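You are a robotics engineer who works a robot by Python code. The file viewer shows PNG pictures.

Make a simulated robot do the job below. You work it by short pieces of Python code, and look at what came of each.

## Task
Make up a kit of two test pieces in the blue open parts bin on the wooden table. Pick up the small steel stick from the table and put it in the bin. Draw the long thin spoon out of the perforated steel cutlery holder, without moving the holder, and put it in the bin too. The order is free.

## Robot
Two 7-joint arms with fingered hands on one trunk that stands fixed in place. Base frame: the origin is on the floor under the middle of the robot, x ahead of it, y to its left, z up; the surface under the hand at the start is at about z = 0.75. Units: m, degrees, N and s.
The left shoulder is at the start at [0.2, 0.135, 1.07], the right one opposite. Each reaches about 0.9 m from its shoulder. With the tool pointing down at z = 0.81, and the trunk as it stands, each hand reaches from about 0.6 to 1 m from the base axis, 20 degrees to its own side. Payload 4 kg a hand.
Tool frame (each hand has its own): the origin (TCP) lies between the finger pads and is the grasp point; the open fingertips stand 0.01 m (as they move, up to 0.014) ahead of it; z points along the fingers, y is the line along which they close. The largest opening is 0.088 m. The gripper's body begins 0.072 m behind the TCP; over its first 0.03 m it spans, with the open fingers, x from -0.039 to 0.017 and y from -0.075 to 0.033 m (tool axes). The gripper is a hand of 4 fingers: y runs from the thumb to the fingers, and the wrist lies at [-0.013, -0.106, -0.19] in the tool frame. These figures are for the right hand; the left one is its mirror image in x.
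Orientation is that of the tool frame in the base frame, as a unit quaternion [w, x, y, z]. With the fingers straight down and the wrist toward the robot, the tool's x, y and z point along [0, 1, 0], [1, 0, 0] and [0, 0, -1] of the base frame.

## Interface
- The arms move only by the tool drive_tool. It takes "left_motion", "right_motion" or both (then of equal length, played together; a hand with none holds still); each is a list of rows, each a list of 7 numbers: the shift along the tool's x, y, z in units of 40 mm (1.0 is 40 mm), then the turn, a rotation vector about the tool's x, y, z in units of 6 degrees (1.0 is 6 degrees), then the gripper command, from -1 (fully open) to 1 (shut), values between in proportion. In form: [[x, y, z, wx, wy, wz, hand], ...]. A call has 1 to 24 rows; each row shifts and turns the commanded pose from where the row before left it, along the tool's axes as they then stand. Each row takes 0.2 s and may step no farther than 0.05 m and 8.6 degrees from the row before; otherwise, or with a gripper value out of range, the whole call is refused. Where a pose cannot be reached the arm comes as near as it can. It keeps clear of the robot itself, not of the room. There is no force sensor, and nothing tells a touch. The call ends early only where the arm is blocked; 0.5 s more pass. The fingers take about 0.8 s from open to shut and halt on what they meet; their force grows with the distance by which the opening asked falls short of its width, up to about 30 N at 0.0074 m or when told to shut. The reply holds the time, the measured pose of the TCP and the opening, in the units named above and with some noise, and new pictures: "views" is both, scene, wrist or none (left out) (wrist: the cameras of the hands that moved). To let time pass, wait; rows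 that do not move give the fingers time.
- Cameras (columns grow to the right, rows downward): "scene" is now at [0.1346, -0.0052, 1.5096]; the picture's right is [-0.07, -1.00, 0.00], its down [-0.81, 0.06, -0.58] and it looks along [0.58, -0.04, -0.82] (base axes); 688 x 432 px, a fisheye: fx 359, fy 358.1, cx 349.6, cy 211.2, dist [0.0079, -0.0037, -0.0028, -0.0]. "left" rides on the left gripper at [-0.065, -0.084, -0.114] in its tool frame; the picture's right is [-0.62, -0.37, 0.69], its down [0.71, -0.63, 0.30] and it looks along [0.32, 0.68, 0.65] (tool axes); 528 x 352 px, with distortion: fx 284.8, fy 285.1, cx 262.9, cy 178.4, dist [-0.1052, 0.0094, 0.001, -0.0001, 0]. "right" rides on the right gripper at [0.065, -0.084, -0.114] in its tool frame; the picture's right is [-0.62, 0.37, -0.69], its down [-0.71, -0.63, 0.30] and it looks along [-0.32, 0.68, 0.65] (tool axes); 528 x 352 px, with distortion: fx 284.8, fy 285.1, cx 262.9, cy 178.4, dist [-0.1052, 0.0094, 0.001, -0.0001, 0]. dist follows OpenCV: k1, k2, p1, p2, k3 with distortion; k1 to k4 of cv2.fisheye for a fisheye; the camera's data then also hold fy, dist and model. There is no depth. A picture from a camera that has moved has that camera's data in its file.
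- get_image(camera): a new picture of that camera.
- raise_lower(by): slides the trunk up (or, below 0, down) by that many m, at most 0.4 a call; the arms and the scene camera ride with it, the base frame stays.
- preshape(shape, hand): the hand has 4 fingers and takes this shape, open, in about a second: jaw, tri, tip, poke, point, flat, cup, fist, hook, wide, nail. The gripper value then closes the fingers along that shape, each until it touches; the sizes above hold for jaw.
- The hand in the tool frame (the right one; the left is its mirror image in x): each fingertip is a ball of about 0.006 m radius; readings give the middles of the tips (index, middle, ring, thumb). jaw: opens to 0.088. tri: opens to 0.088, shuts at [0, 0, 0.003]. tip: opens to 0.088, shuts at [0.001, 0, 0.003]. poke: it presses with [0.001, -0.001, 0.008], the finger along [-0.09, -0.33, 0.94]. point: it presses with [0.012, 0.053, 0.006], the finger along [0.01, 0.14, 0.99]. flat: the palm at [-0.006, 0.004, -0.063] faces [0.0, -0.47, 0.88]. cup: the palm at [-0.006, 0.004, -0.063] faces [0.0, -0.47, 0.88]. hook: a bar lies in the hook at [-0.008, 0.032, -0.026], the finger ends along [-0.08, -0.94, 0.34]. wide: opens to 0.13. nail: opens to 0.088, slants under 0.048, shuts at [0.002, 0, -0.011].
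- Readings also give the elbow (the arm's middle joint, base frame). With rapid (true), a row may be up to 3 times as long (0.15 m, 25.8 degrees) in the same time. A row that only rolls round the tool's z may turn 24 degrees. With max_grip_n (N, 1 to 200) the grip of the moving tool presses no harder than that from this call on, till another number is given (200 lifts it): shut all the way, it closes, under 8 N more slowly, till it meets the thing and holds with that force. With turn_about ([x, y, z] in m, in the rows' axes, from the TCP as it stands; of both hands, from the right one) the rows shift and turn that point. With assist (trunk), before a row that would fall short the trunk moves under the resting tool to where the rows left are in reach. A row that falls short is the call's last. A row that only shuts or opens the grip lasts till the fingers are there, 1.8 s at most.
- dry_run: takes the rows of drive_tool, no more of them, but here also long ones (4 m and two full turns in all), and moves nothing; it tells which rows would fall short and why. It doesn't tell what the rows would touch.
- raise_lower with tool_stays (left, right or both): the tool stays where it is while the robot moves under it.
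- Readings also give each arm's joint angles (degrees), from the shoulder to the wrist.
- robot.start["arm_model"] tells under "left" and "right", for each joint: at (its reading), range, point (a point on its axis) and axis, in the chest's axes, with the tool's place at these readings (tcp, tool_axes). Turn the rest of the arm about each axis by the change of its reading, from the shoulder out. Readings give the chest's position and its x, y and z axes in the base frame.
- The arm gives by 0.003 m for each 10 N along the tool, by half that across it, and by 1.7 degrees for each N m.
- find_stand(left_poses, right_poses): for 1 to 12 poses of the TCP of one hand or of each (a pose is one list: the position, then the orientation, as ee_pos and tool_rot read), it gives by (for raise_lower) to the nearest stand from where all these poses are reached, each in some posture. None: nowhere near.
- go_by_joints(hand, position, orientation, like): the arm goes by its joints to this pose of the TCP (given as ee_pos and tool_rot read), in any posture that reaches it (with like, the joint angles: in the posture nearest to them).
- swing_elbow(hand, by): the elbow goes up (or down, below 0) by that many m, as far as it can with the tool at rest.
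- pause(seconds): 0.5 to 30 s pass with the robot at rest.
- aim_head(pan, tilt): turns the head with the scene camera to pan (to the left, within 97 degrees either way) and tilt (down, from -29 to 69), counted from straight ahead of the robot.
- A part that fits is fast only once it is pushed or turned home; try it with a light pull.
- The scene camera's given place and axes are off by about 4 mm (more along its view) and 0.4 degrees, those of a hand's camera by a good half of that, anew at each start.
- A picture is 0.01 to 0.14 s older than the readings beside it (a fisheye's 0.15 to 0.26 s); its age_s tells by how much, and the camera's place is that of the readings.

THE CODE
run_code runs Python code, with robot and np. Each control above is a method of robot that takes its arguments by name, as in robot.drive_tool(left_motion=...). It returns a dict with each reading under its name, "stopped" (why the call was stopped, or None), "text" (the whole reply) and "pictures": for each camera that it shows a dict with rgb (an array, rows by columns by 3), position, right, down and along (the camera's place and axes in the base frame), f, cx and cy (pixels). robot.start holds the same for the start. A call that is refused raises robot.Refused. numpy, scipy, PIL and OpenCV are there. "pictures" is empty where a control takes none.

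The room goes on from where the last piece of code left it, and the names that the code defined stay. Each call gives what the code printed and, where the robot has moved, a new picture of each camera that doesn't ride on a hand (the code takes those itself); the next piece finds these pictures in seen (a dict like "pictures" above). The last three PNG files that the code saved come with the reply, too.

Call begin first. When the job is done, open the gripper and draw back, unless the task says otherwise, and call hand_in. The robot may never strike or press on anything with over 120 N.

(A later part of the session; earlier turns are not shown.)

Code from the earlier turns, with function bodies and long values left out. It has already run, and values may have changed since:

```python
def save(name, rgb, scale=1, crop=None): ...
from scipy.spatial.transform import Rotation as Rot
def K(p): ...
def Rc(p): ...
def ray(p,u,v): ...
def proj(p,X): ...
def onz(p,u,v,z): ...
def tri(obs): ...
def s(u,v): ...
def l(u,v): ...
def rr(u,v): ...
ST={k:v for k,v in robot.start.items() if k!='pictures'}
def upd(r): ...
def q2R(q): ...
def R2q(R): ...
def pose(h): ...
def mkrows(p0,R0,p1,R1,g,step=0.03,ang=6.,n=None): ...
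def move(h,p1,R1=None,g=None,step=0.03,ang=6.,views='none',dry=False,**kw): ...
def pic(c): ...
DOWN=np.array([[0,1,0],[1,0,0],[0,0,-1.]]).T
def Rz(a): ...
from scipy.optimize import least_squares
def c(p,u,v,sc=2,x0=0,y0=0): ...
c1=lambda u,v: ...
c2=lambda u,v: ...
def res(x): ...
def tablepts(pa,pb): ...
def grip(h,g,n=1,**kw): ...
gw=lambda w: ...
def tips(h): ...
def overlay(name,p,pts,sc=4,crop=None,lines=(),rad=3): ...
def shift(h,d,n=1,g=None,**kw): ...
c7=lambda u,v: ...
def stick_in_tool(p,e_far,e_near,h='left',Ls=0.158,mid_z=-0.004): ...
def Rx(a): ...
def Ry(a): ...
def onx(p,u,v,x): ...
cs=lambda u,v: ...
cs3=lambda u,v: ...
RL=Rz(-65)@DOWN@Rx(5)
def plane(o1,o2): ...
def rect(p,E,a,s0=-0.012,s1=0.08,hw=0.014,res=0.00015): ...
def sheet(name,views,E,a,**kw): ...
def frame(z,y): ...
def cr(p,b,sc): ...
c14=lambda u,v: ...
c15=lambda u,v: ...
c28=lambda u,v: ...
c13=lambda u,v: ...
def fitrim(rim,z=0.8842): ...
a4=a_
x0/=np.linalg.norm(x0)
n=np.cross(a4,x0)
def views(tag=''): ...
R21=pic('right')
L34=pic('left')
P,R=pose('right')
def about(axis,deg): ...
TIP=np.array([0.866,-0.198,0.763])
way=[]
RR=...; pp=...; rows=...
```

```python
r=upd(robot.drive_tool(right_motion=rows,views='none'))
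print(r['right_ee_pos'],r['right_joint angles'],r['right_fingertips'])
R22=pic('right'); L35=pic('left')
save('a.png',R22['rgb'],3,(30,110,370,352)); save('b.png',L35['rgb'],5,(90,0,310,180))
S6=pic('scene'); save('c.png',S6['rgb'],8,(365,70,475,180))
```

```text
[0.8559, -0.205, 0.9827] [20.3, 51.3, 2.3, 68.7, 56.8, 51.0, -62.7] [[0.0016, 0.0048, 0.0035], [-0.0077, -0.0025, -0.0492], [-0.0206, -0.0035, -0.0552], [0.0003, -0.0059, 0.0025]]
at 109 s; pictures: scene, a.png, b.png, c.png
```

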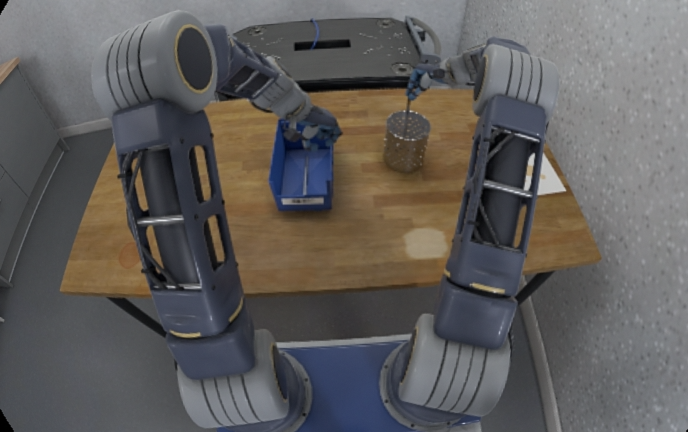

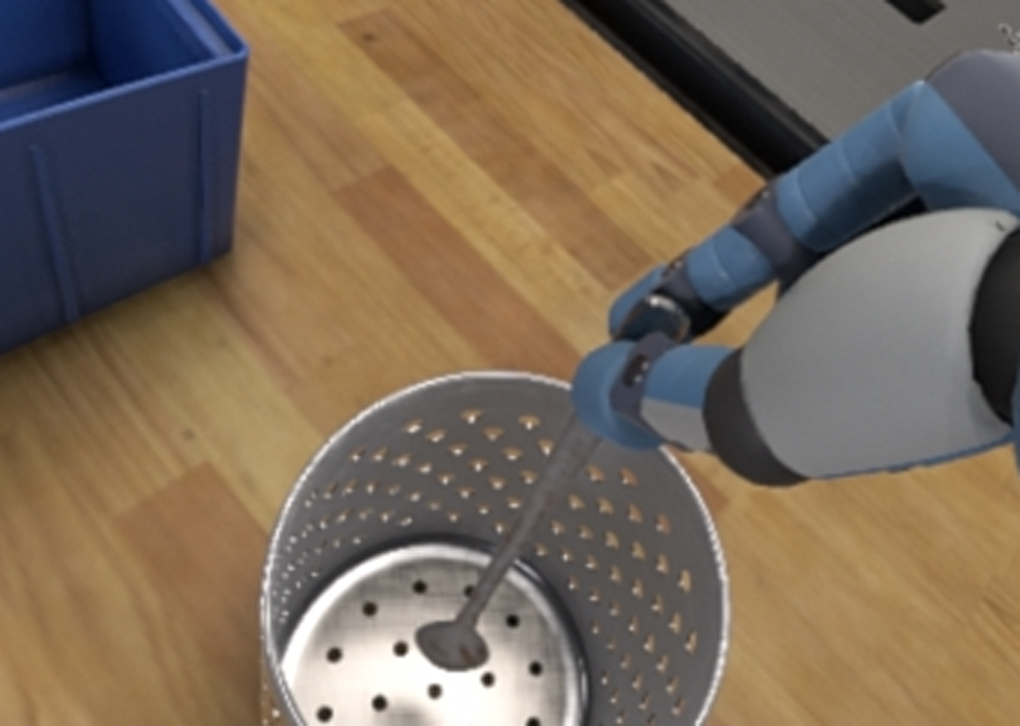

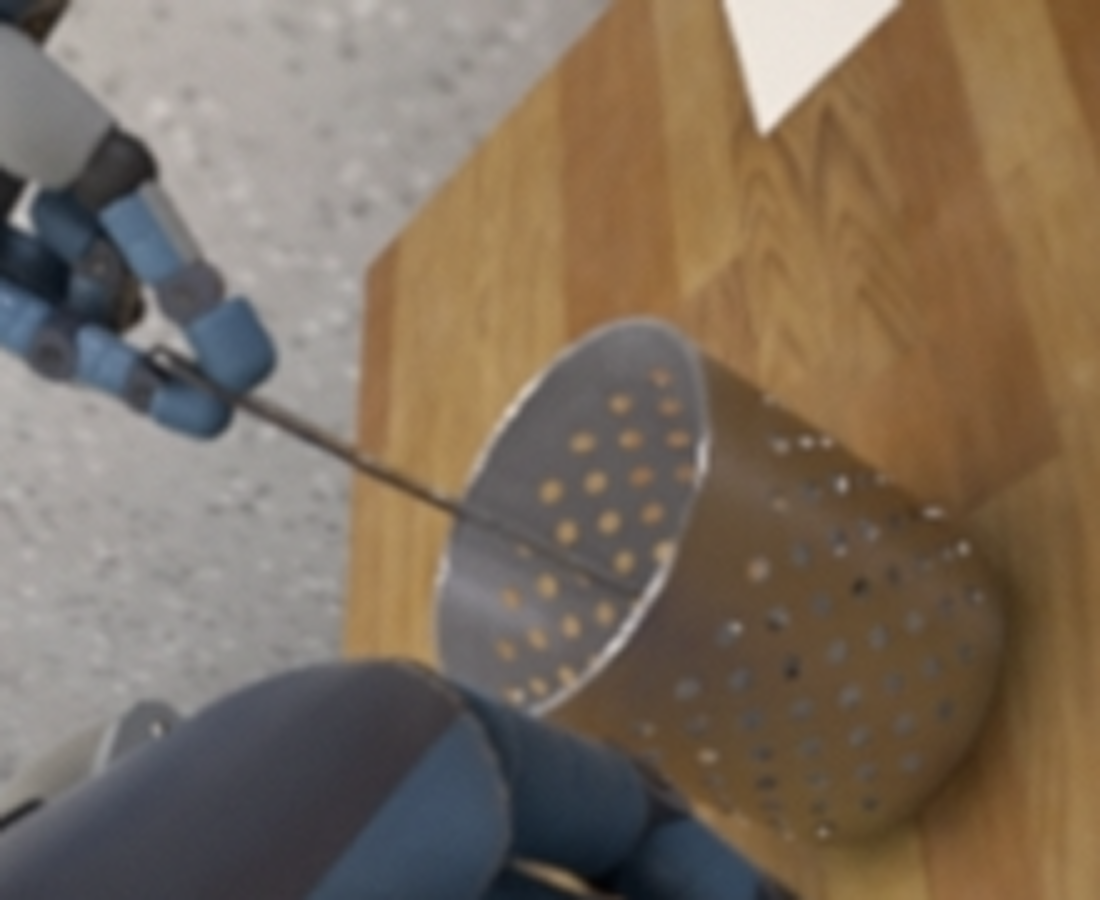

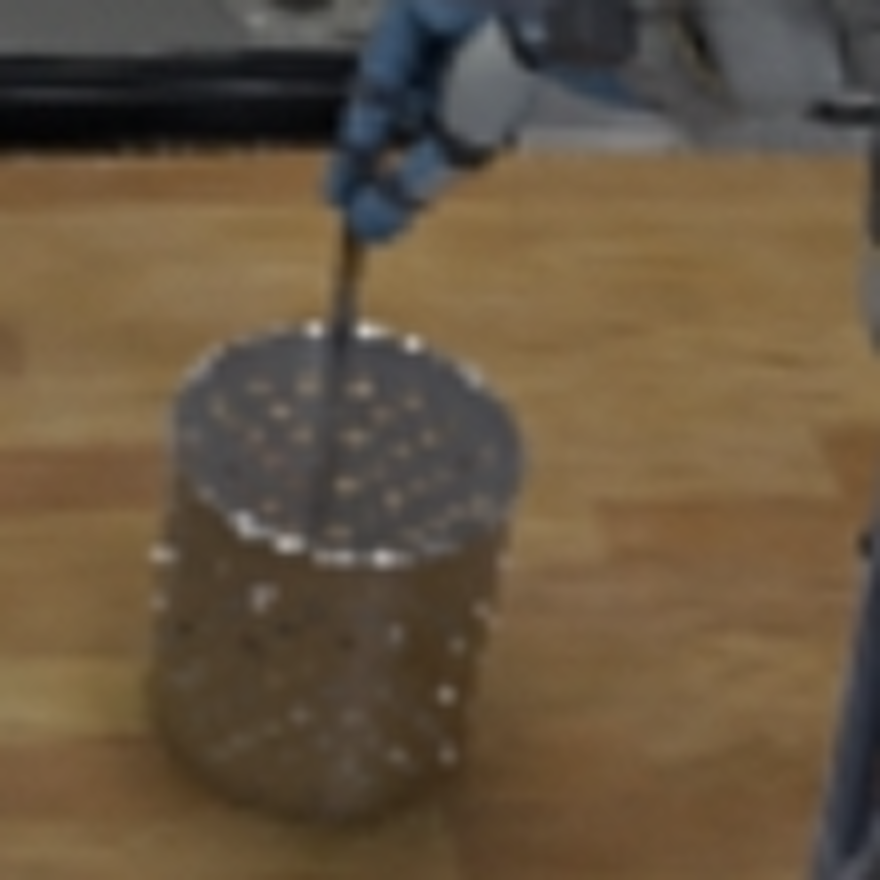

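```python
shift('right',[-0.004,-0.003,0.135],14)
R23=pic('right'); L36=pic('left')
save('a.png',R23['rgb'],3,(30,110,370,352)); save('b.png',L36['rgb'],3,(0,0,330,200))
S7=pic('scene'); save('c.png',S7['rgb'],6,(350,20,490,180))
print(ST['right_fingertips'],ST['right_joint angles'])
```

```text
right at [0.851, -0.2065, 1.1181] [-0.153, 0.571, 0.789, 0.168] w 0.0
[[0.0016, 0.0048, 0.0035], [-0.0077, -0.0025, -0.0492], [-0.0206, -0.0035, -0.0552], [0.0003, -0.0059, 0.0025]] [19.0, 43.5, -0.8, 58.9, 50.1, 62.7, -47.0]
at 112 s; pictures: scene, a.png, b.png, c.png
```

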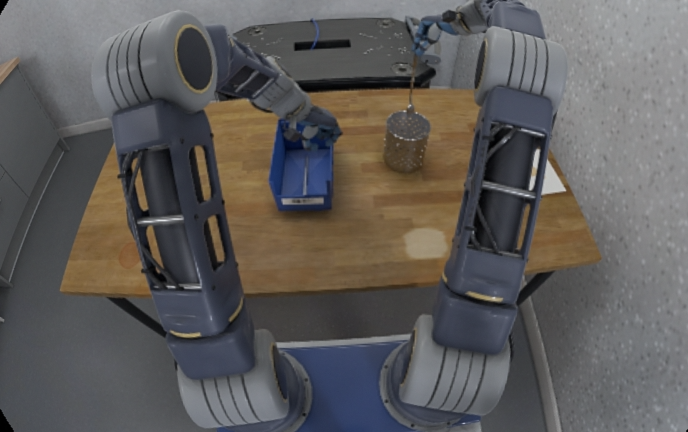

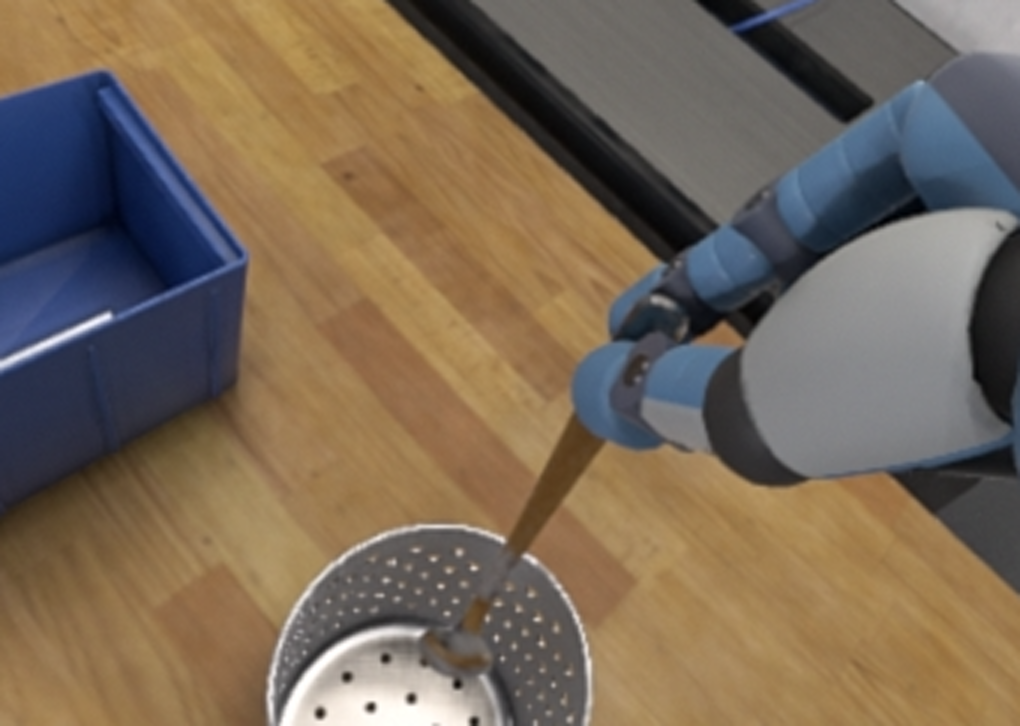

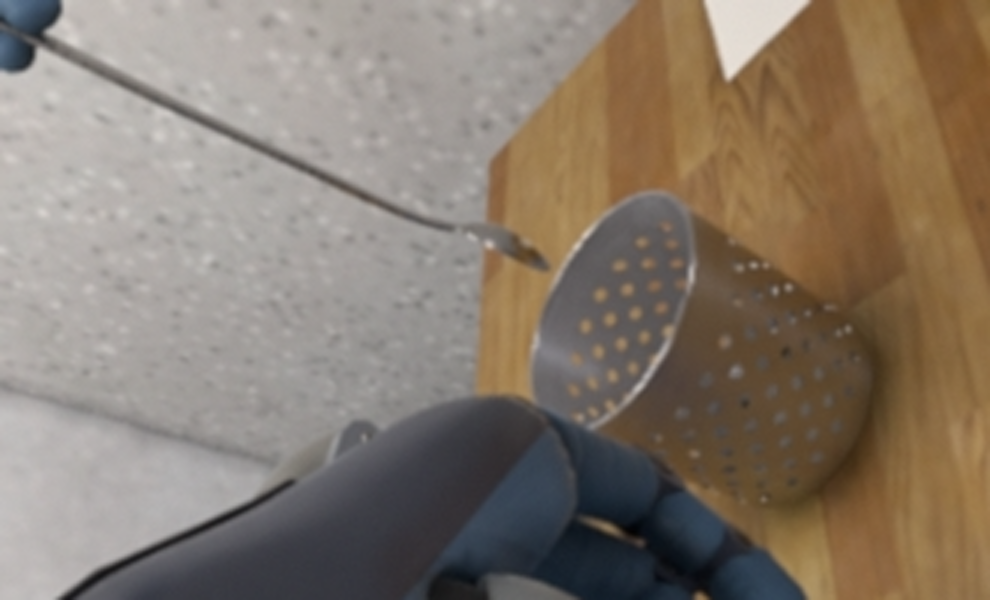

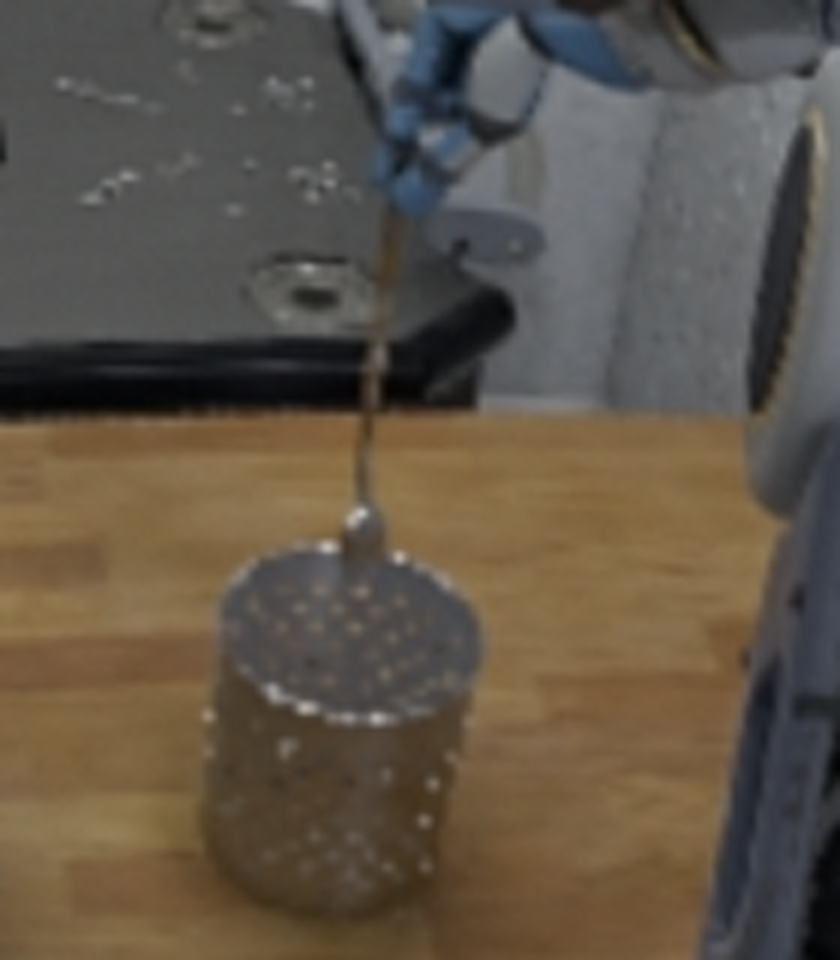

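```python
P,R=pose('right')
X,e=tri([c(L36,549,270,3),c(S7,362,572,6,350,20),c(R23,447,660,3,30,110)]); print('tip',X,e,'in tool',R.T@(X-P),np.linalg.norm(X-P))
X2,e=tri([c(L36,455,229,3),c(S7,363,503,6,350,20),c(R23,467,628,3,30,110)]); print('neck',X2,e,'in tool',R.T@(X2-P))
TIPT=R.T@(X-P)
move('left',[0.72,0.10,1.0],RL)
move('left',[0.76,0.30,0.98],Rz(-75)@DOWN@Rx(5))
RP=Rz(108)@DOWN
P,R=pose('right')
rows=mkrows(P,R,[0.76,0.065,1.10],RP,1.0,n=14)+mkrows(np.array([0.76,0.065,1.10]),RP,[0.72,0.05,0.79],RP@Rx(18),1.0,n=8)
print(robot.dry_run(right_motion=rows)['text'])
print('wrist off',RP@Rx(18)@np.array([-0.013,-0.106,-0.19]))
L37=pic('left'); save('a.png',L37['rgb'],2)
```

```text
tip [ 0.8446 -0.2104  0.9183] [0.0028, 0.0027, 0.0029] in tool [-0.088  -0.0252  0.1778] 0.19992598228192088
neck [ 0.8446 -0.2081  0.9596] [0.0005, 0.0008, 0.0007] in tool [-0.068  -0.0209  0.1417]
left at [0.7172 0.1024 0.9998] err [-0.0028  0.0024 -0.0002] rot err 0.4 w 0.0184
left at [0.7597 0.3    0.9811] err [-0.0003  0.      0.0011] rot err 0.6 w 0.0184
every row is in reach
right fingertips at the last pose, as now bent (base frame): [[0.719, 0.053, 0.784], [0.725, 0.065, 0.837], [0.737, 0.069, 0.843], [0.723, 0.044, 0.789]]
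wrist off [ 0.0254 -0.036   0.2135]
at 115 s; pictures: scene, a.png
```

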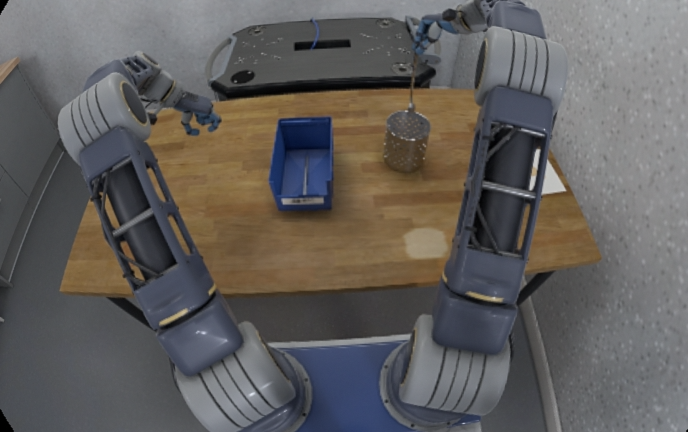

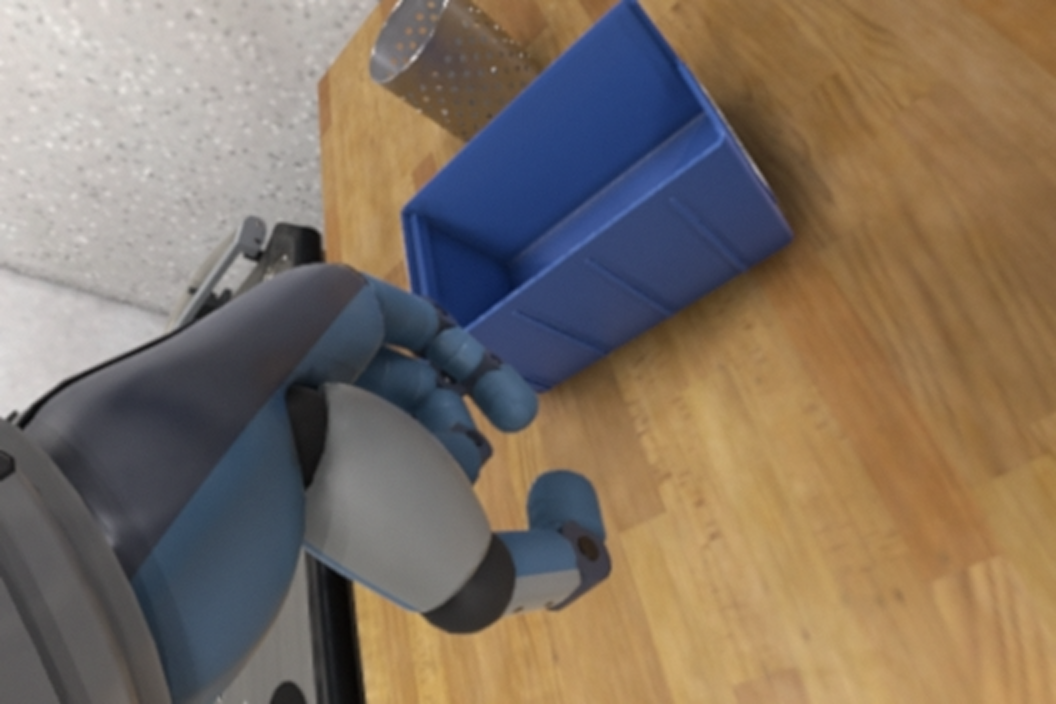

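```python
P,R=pose('right')
move('right',[0.80,0.02,1.125],Rz(40)@R,step=0.011,ang=2)
R24=pic('right'); save('b.png',R24['rgb'],3,(30,110,370,352))
RP=Rz(110)@DOWN
move('right',[0.755,0.065,1.10],RP,step=0.01,ang=2.5)
print(ST['right_joint angles'],ST['right_elbow'],ST['right_fingertips'])
P,R=pose('right')
R25=pic('right'); overlay('a.png',R25,[P+R@TIPT],2)
S8=pic('scene'); overlay('c.png',S8,[P+R@TIPT],5,(230,0,420,220))
```

```text
right at [0.8023 0.0203 1.1248] err [ 0.0023  0.0003 -0.0002] rot err 0.2 w 0.0
right at [0.7546 0.0638 1.0994] err [-0.0004 -0.0012 -0.0006] rot err 0.3 w 0.0
[-4.1, 46.9, 13.5, 50.1, 26.9, 88.2, -98.4] [0.4859, -0.1072, 1.2887] [[0.002, 0.0042, 0.0043], [-0.0077, -0.0025, -0.0492], [-0.0206, -0.0035, -0.0552], [0.0021, -0.0072, 0.0014]]
at 125 s; pictures: scene, b.png, a.png, c.png
```

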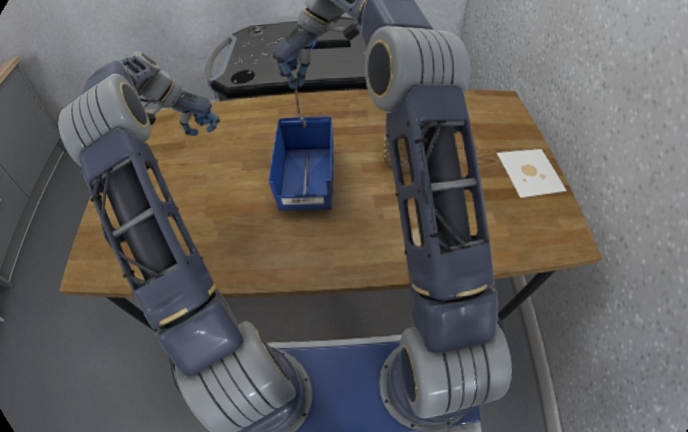

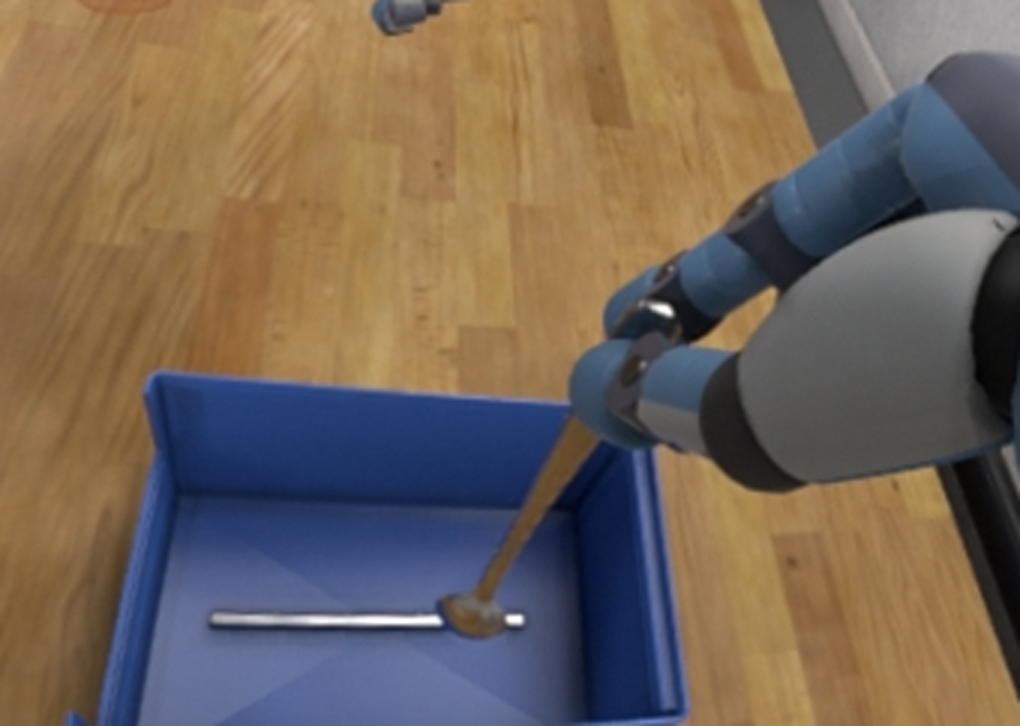

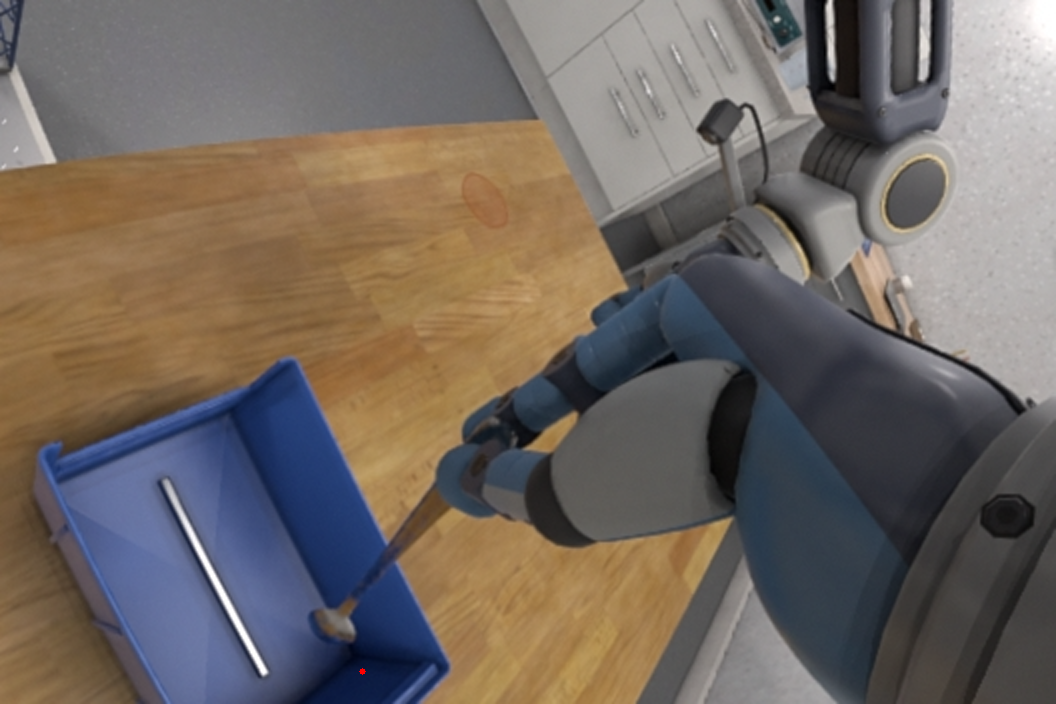

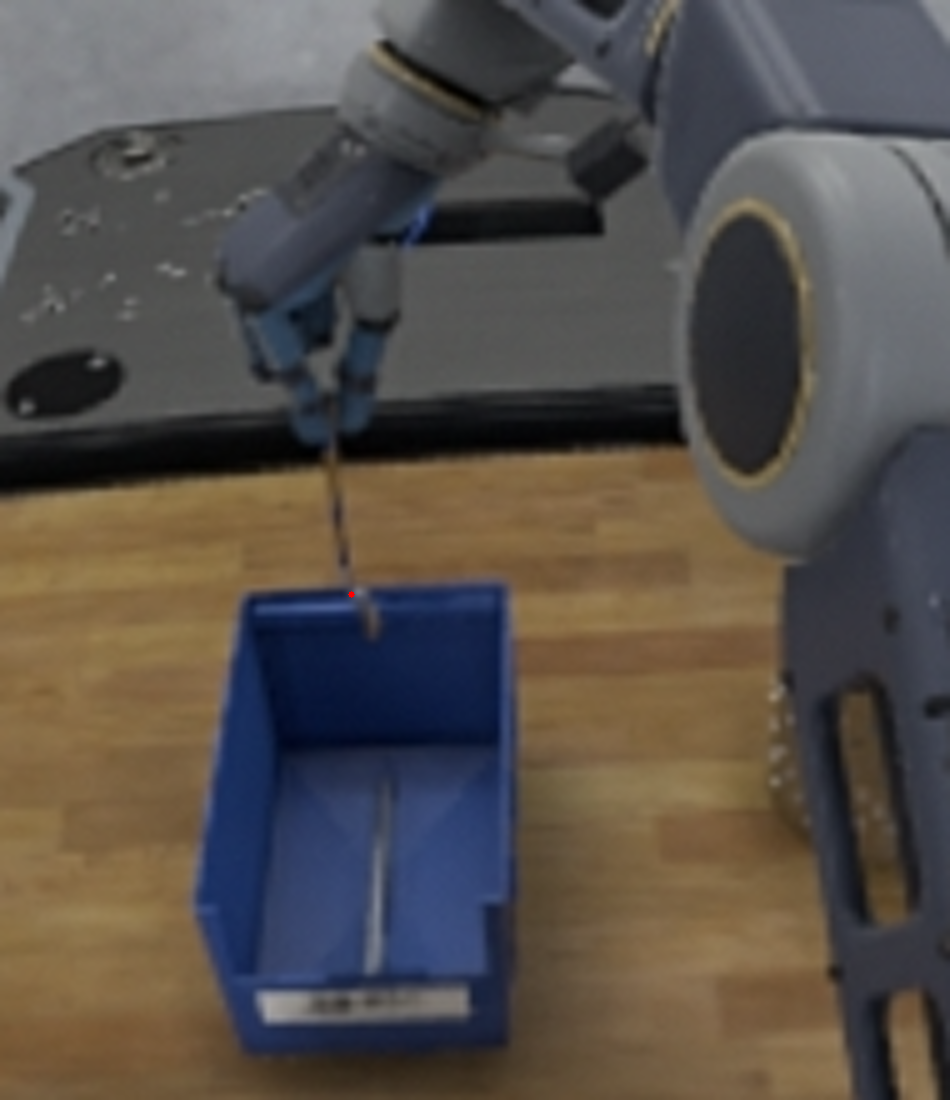

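```python
L38=pic('left'); R26=pic('right'); S9=pic('scene')
P,R=pose('right')
overlay('a.png',L38,[P+R@TIPT],3,(60,0,400,220))
overlay('b.png',R26,[P+R@TIPT],5,(120,180,300,352))
X,e=tri([c(S8,375,640,5,230,0),c(R25,327,634)]); print(X,e,R.T@(X-P),np.linalg.norm(X-P))
for nm,uv in [('FL',(229,414)),('FR',(58,485)),('BL',(353,655)),('stick',(165,480)),('stick',(265,676))]: print(nm,onz(*c(R25,*uv),0.756))
```

```text
[0.8192 0.063  0.9161] [0.0046, 0.0046] [-0.0595 -0.0232  0.1836] 0.1943687450026362
FL [0.6866 0.142  0.756 ]
FR [0.6818 0.019  0.756 ]
BL [0.9024 0.1335 0.756 ]
stick [0.7102 0.0786 0.756 ]
stick [0.869  0.0703 0.756 ]
at 125 s; pictures: a.png, b.png
```

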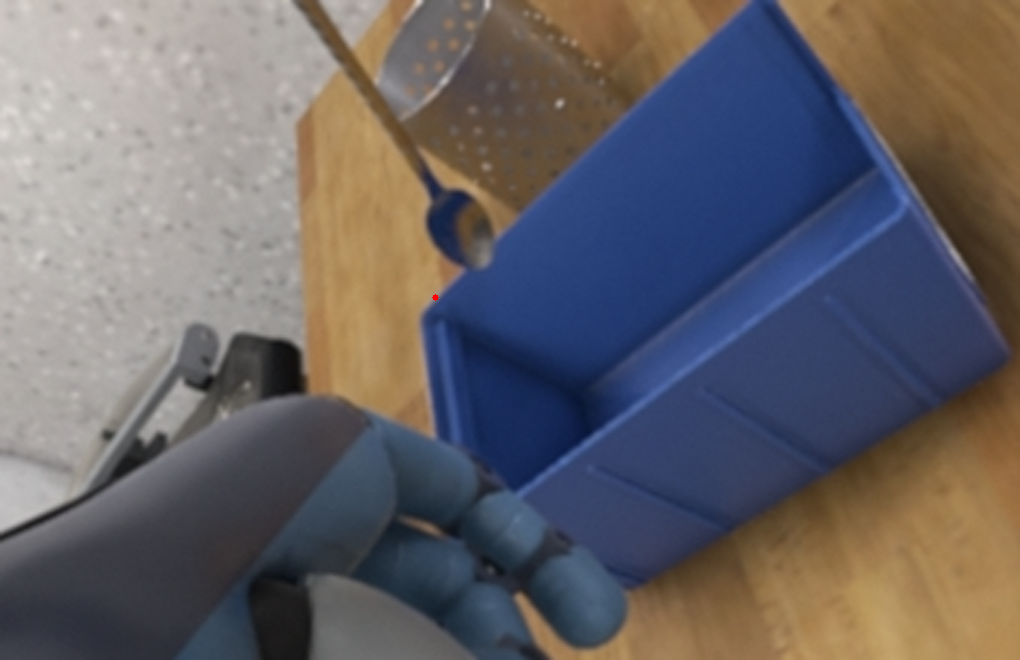

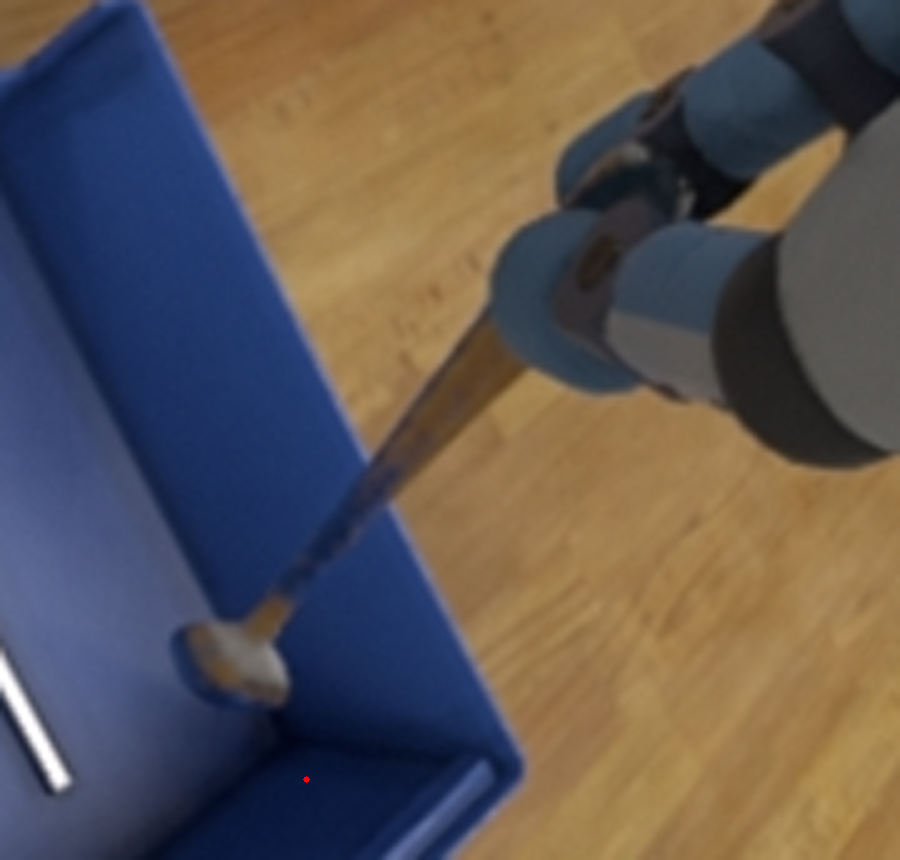

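```python
X,e=tri([c(L38,484,268,3,60,0),c(R26,222,685,5,120,180)]); print(X,e,R.T@(X-P),np.linalg.norm(X-P))
PIN=np.array([0.001,-0.001,0.003])
d0=R.T@(X-P)-PIN; Ls=np.linalg.norm(d0); print('phi now',np.degrees(np.arctan2(-d0[0],d0[2])),Ls)
ns=np.array([0,1,0])+np.array([-0.44,0,0.9])*0.10; ns/=np.linalg.norm(ns)
def dphi(dp): return about(-ns,dp)@d0
print(dphi(30))
for yaw,tilt in [(112,10),(116,10),(120,10),(118,14)]:
    Rf=Rz(yaw)@DOWN@Rx(tilt)
    for dp in (0,20,40,55,60,65):
        v=Rf@(dphi(dp)+PIN); print(yaw,tilt,dp,v,'az %.1f'%np.degrees(np.arctan2(v[1],v[0])),'TCP',np.array([0.888,0.116,0.76])-v)
```

```text
[0.823  0.0694 0.9139] [0.0009, 0.0009] [-0.0654 -0.0185  0.1857] 0.19779288602856518
phi now 19.968671818275396 0.1952237428904716
[-0.1492 -0.016   0.1249]
112 10 0 [ 0.0796 -0.0223 -0.1797] az -15.7 TCP [0.8084 0.1383 0.9397]
112 10 20 [ 0.1316  0.0056 -0.1464] az 2.4 TCP [0.7564 0.1104 0.9064]
112 10 40 [ 0.1677  0.0328 -0.0959] az 11.1 TCP [0.7203 0.0832 0.8559]
112 10 55 [ 0.1816  0.0507 -0.0503] az 15.6 TCP [0.7064 0.0653 0.8103]
112 10 60 [ 0.1835  0.056  -0.0342] az 17.0 TCP [0.7045 0.06   0.7942]
112 10 65 [ 0.1839  0.0608 -0.0179] az 18.3 TCP [0.7041 0.0552 0.7779]
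116 10 0 [ 0.0809 -0.0167 -0.1797] az -11.7 TCP [0.8071 0.1327 0.9397]
116 10 20 [ 0.1309  0.0147 -0.1464] az 6.4 TCP [0.7571 0.1013 0.9064]
116 10 40 [ 0.165   0.0444 -0.0959] az 15.1 TCP [0.723  0.0716 0.8559]
116 10 55 [ 0.1776  0.0633 -0.0503] az 19.6 TCP [0.7104 0.0527 0.8103]
116 10 60 [ 0.1791  0.0686 -0.0342] az 21.0 TCP [0.7089 0.0474 0.7942]
116 10 65 [ 0.1792  0.0735 -0.0179] az 22.3 TCP [0.7088 0.0425 0.7779]
120 10 0 [ 0.0819 -0.011  -0.1797] az -7.7 TCP [0.8061 0.127  0.9397]
120 10 20 [ 0.1296  0.0238 -0.1464] az 10.4 TCP [0.7584 0.0922 0.9064]
120 10 40 [ 0.1615  0.0558 -0.0959] az 19.1 TCP [0.7265 0.0602 0.8559]
120 10 55 [ 0.1728  0.0755 -0.0503] az 23.6 TCP [0.7152 0.0405 0.8103]
120 10 60 [ 0.1739  0.081  -0.0342] az 25.0 TCP [0.7141 0.035  0.7942]
120 10 65 [ 0.1737  0.0858 -0.0179] az 26.3 TCP [0.7143 0.0302 0.7779]
118 14 0 [ 0.0873 -0.0248 -0.1757] az -15.9 TCP [0.8007 0.1408 0.9357]
118 14 20 [ 0.1351  0.0104 -0.143 ] az 4.4 TCP [0.7529 0.1056 0.903 ]
118 14 40 [ 0.1665  0.0443 -0.0934] az 14.9 TCP [0.7215 0.0717 0.8534]
118 14 55 [ 0.1769  0.0664 -0.0487] az 20.6 TCP [0.7111 0.0496 0.8087]
118 14 60 [ 0.1777  0.0728 -0.0329] az 22.3 TCP [0.7103 0.0432 0.7929]
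118 14 65 [ 0.1771  0.0787 -0.0169] az 23.9 TCP [0.7109 0.0373 0.7769]
at 125 s; pictures: none, as the robot has not moved
```

```python
RA=Rz(116)@DOWN
v=RA@(d0+PIN); Tp=np.array([0.868,0.103,0.90]); print(Tp-v)
move('right',Tp-v,RA,step=0.01,ang=2)
Tp[2]=0.772
move('right',Tp-v,RA,step=0.01)
P,R=pose('right')
R27=pic('right'); overlay('a.png',R27,[P+R@(d0+PIN)],2)
S10=pic('scene'); overlay('b.png',S10,[P+R@(d0+PIN)],6,(230,40,400,220))
L39=pic('left'); overlay('c.png',L39,[P+R@(d0+PIN)],3,(60,0,400,220))
print(ST['right_joint angles'],ST['right_fingertips'])
```

```text
[0.8011 0.091  1.0857]
right at [0.7852 0.0812 1.0908] err [-0.0159 -0.0098  0.0051] rot err 2.2 w 0.0
right at [0.8006 0.0921 0.9581] err [-0.0005  0.0011  0.0004] rot err 0.3 w 0.0
[-8.3, 69.1, 13.6, 30.8, 23.6, 89.0, -104.2] [[0.0018, 0.0053, 0.0046], [-0.0077, -0.0025, -0.0492], [-0.0206, -0.0035, -0.0552], [0.0022, -0.0054, 0.0023]]
at 130 s; pictures: scene, a.png, b.png, c.png
```

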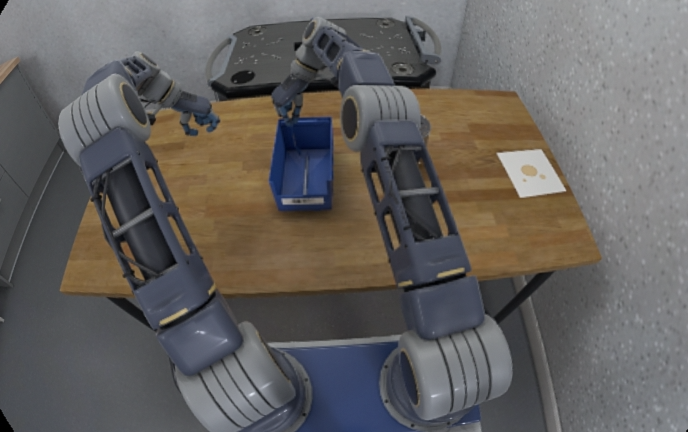

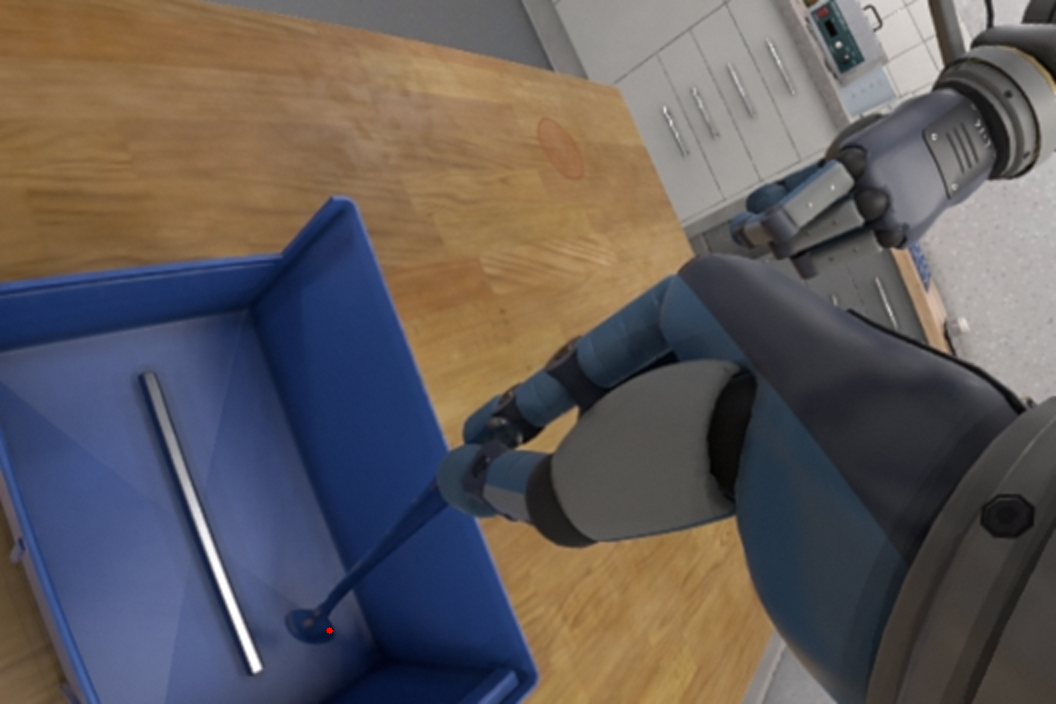

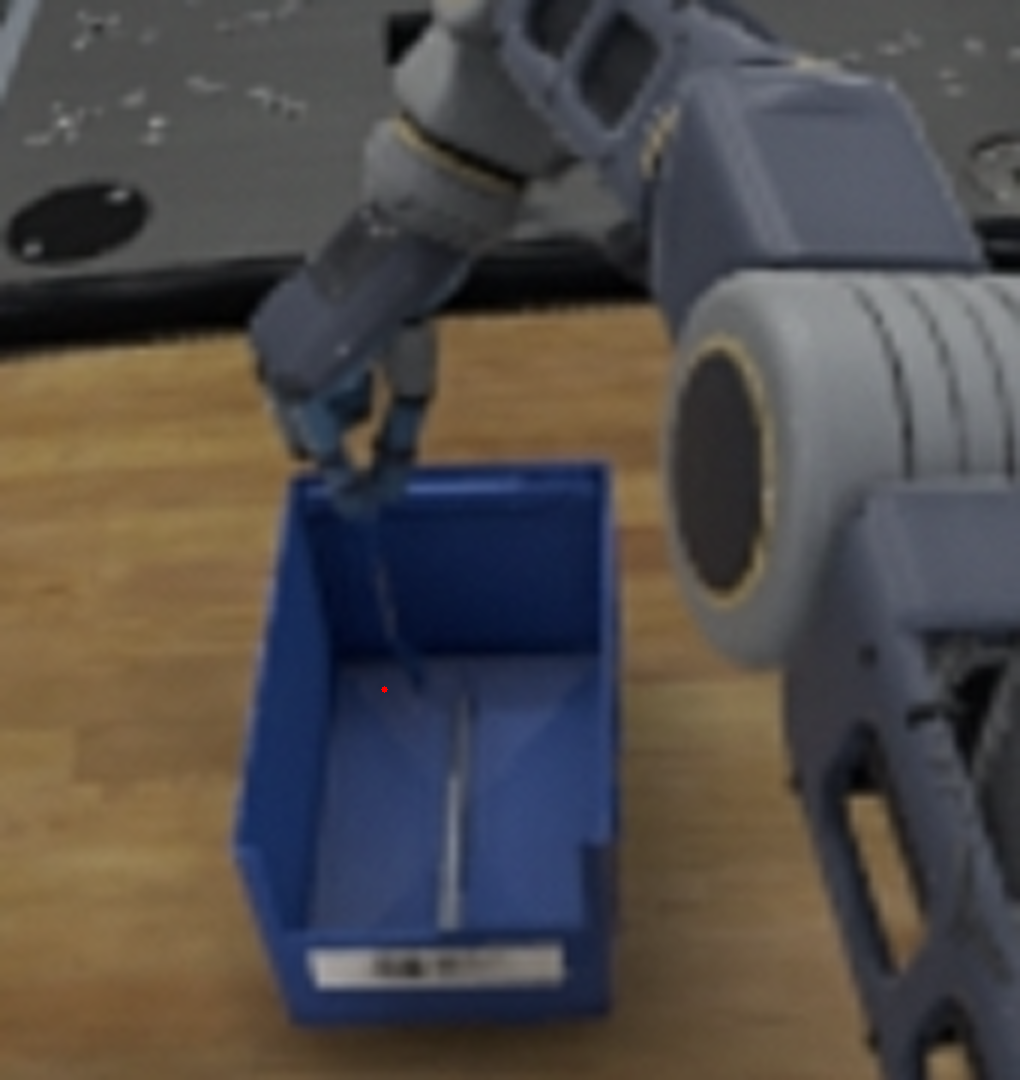

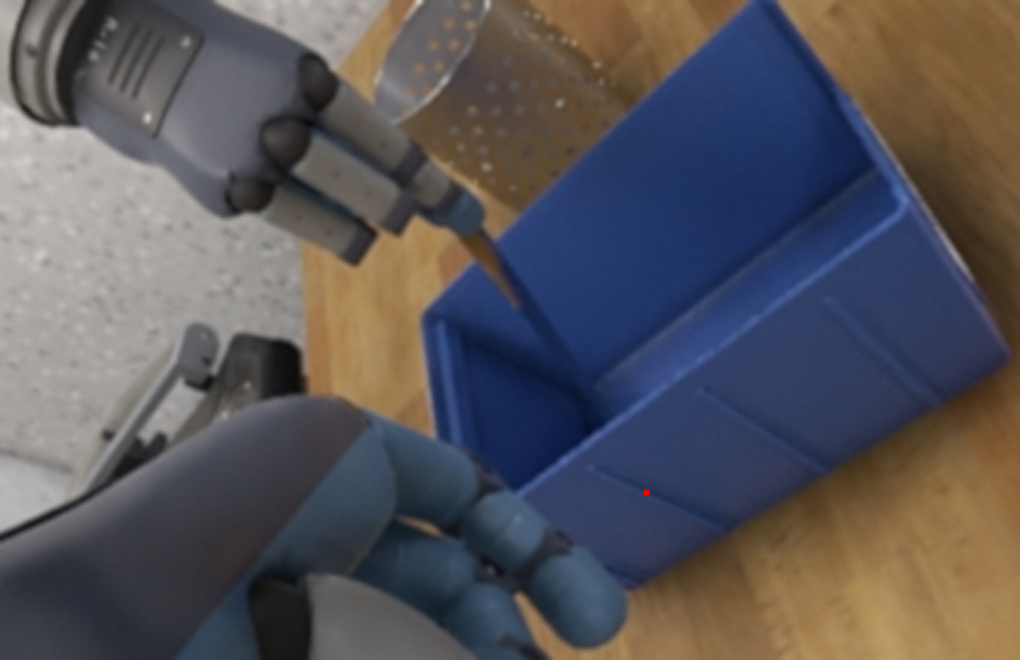

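```python
P,R=pose('right')
X,e=tri([c(S10,422,692,6,230,40),c(R27,305,632)]); print(X,e,R.T@(X-P),np.linalg.norm(X-P))
o,d=ray(*c(R27,305,632)); Pp=P+R@PIN
t=least_squares(lambda t:np.linalg.norm(o+d*t[0]-Pp)-0.196,[0.3]).x[0]; X=o+d*t; print('by length',X)
d0=R.T@(X-Pp); print(d0)
def wp(T,dp,yaw,tilt):
    Rf=Rz(yaw)@DOWN@Rx(tilt); return np.array(T)-Rf@(dphi(dp)+PIN),Rf
W=[wp([0.872,0.102,0.757],0,116,0),wp([0.875,0.103,0.757],8,116,0),wp([0.877,0.105,0.757],16,116,0),wp([0.88,0.107,0.757],24,117,2),wp([0.882,0.109,0.757],34,118,4),wp([0.885,0.112,0.757],44,118,7),wp([0.887,0.114,0.759],53,118,10),wp([0.888,0.115,0.761],60,118,12)]
for w in W: print(w[0])
def path(ws,n=5):
    pp,RR=pose('right'); rows=[]
    for p1,R1_ in ws:
        rows+=mkrows(pp,RR,p1,R1_,1.0,n=n); pp,RR=p1,R1_
    return rows
print(robot.dry_run(right_motion=path(W,3))['text'])
```

```text
[0.8579 0.0879 0.7797] [0.0027, 0.0027] [-0.0494 -0.0296  0.1783] 0.18740520113662407
by length [0.8618 0.0945 0.7691]
[-0.0569 -0.0245  0.186 ]
[0.8106 0.1004 0.946 ]
[0.7906 0.0905 0.9361]
[0.7712 0.0819 0.9229]
[0.753  0.0763 0.9054]
[0.7336 0.067  0.8799]
[0.7191 0.0621 0.8502]
[0.7108 0.0564 0.8231]
[0.7077 0.0504 0.802 ]
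every row is in reach
right fingertips at the last pose, as now bent (base frame): [[0.704, 0.053, 0.796], [0.711, 0.061, 0.849], [0.723, 0.067, 0.856], [0.709, 0.044, 0.8]]
at 130 s; pictures: scene
```

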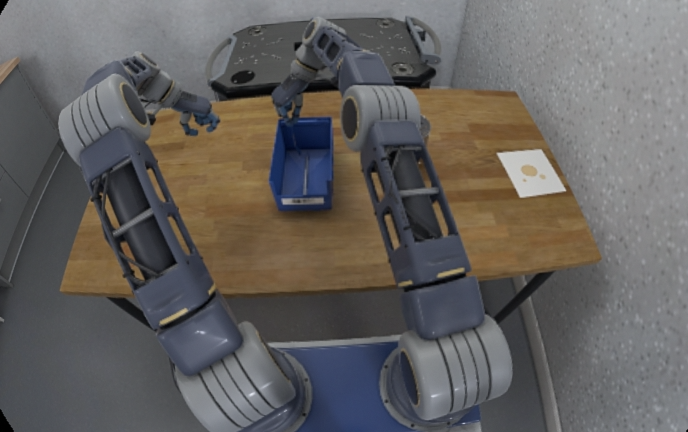

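```python
def look(T):
    Rr=pic('right'); overlay('a.png',Rr,[T],2)
    Ss=pic('scene'); overlay('b.png',Ss,[T],6,(230,60,400,220))
    Ll=pic('left'); overlay('c.png',Ll,[T],3,(100,0,440,220))
    print(ST['right_ee_pos'],ST['right_joint angles'],ST['right_fingertips'])
    return Rr,Ss,Ll
r=upd(robot.drive_tool(right_motion=path(W[:4],5),views='none'))
R28,S11,L40=look([0.88,0.107,0.757])
```

```text
[0.753, 0.0781, 0.9042] [-5.2, 58.9, 14.0, 62.0, 23.7, 70.4, -113.9] [[0.0018, 0.0053, 0.0046], [-0.0077, -0.0025, -0.0492], [-0.0206, -0.0035, -0.0552], [0.0012, -0.0064, 0.002]]
at 135 s; pictures: scene, a.png, b.png, c.png
```

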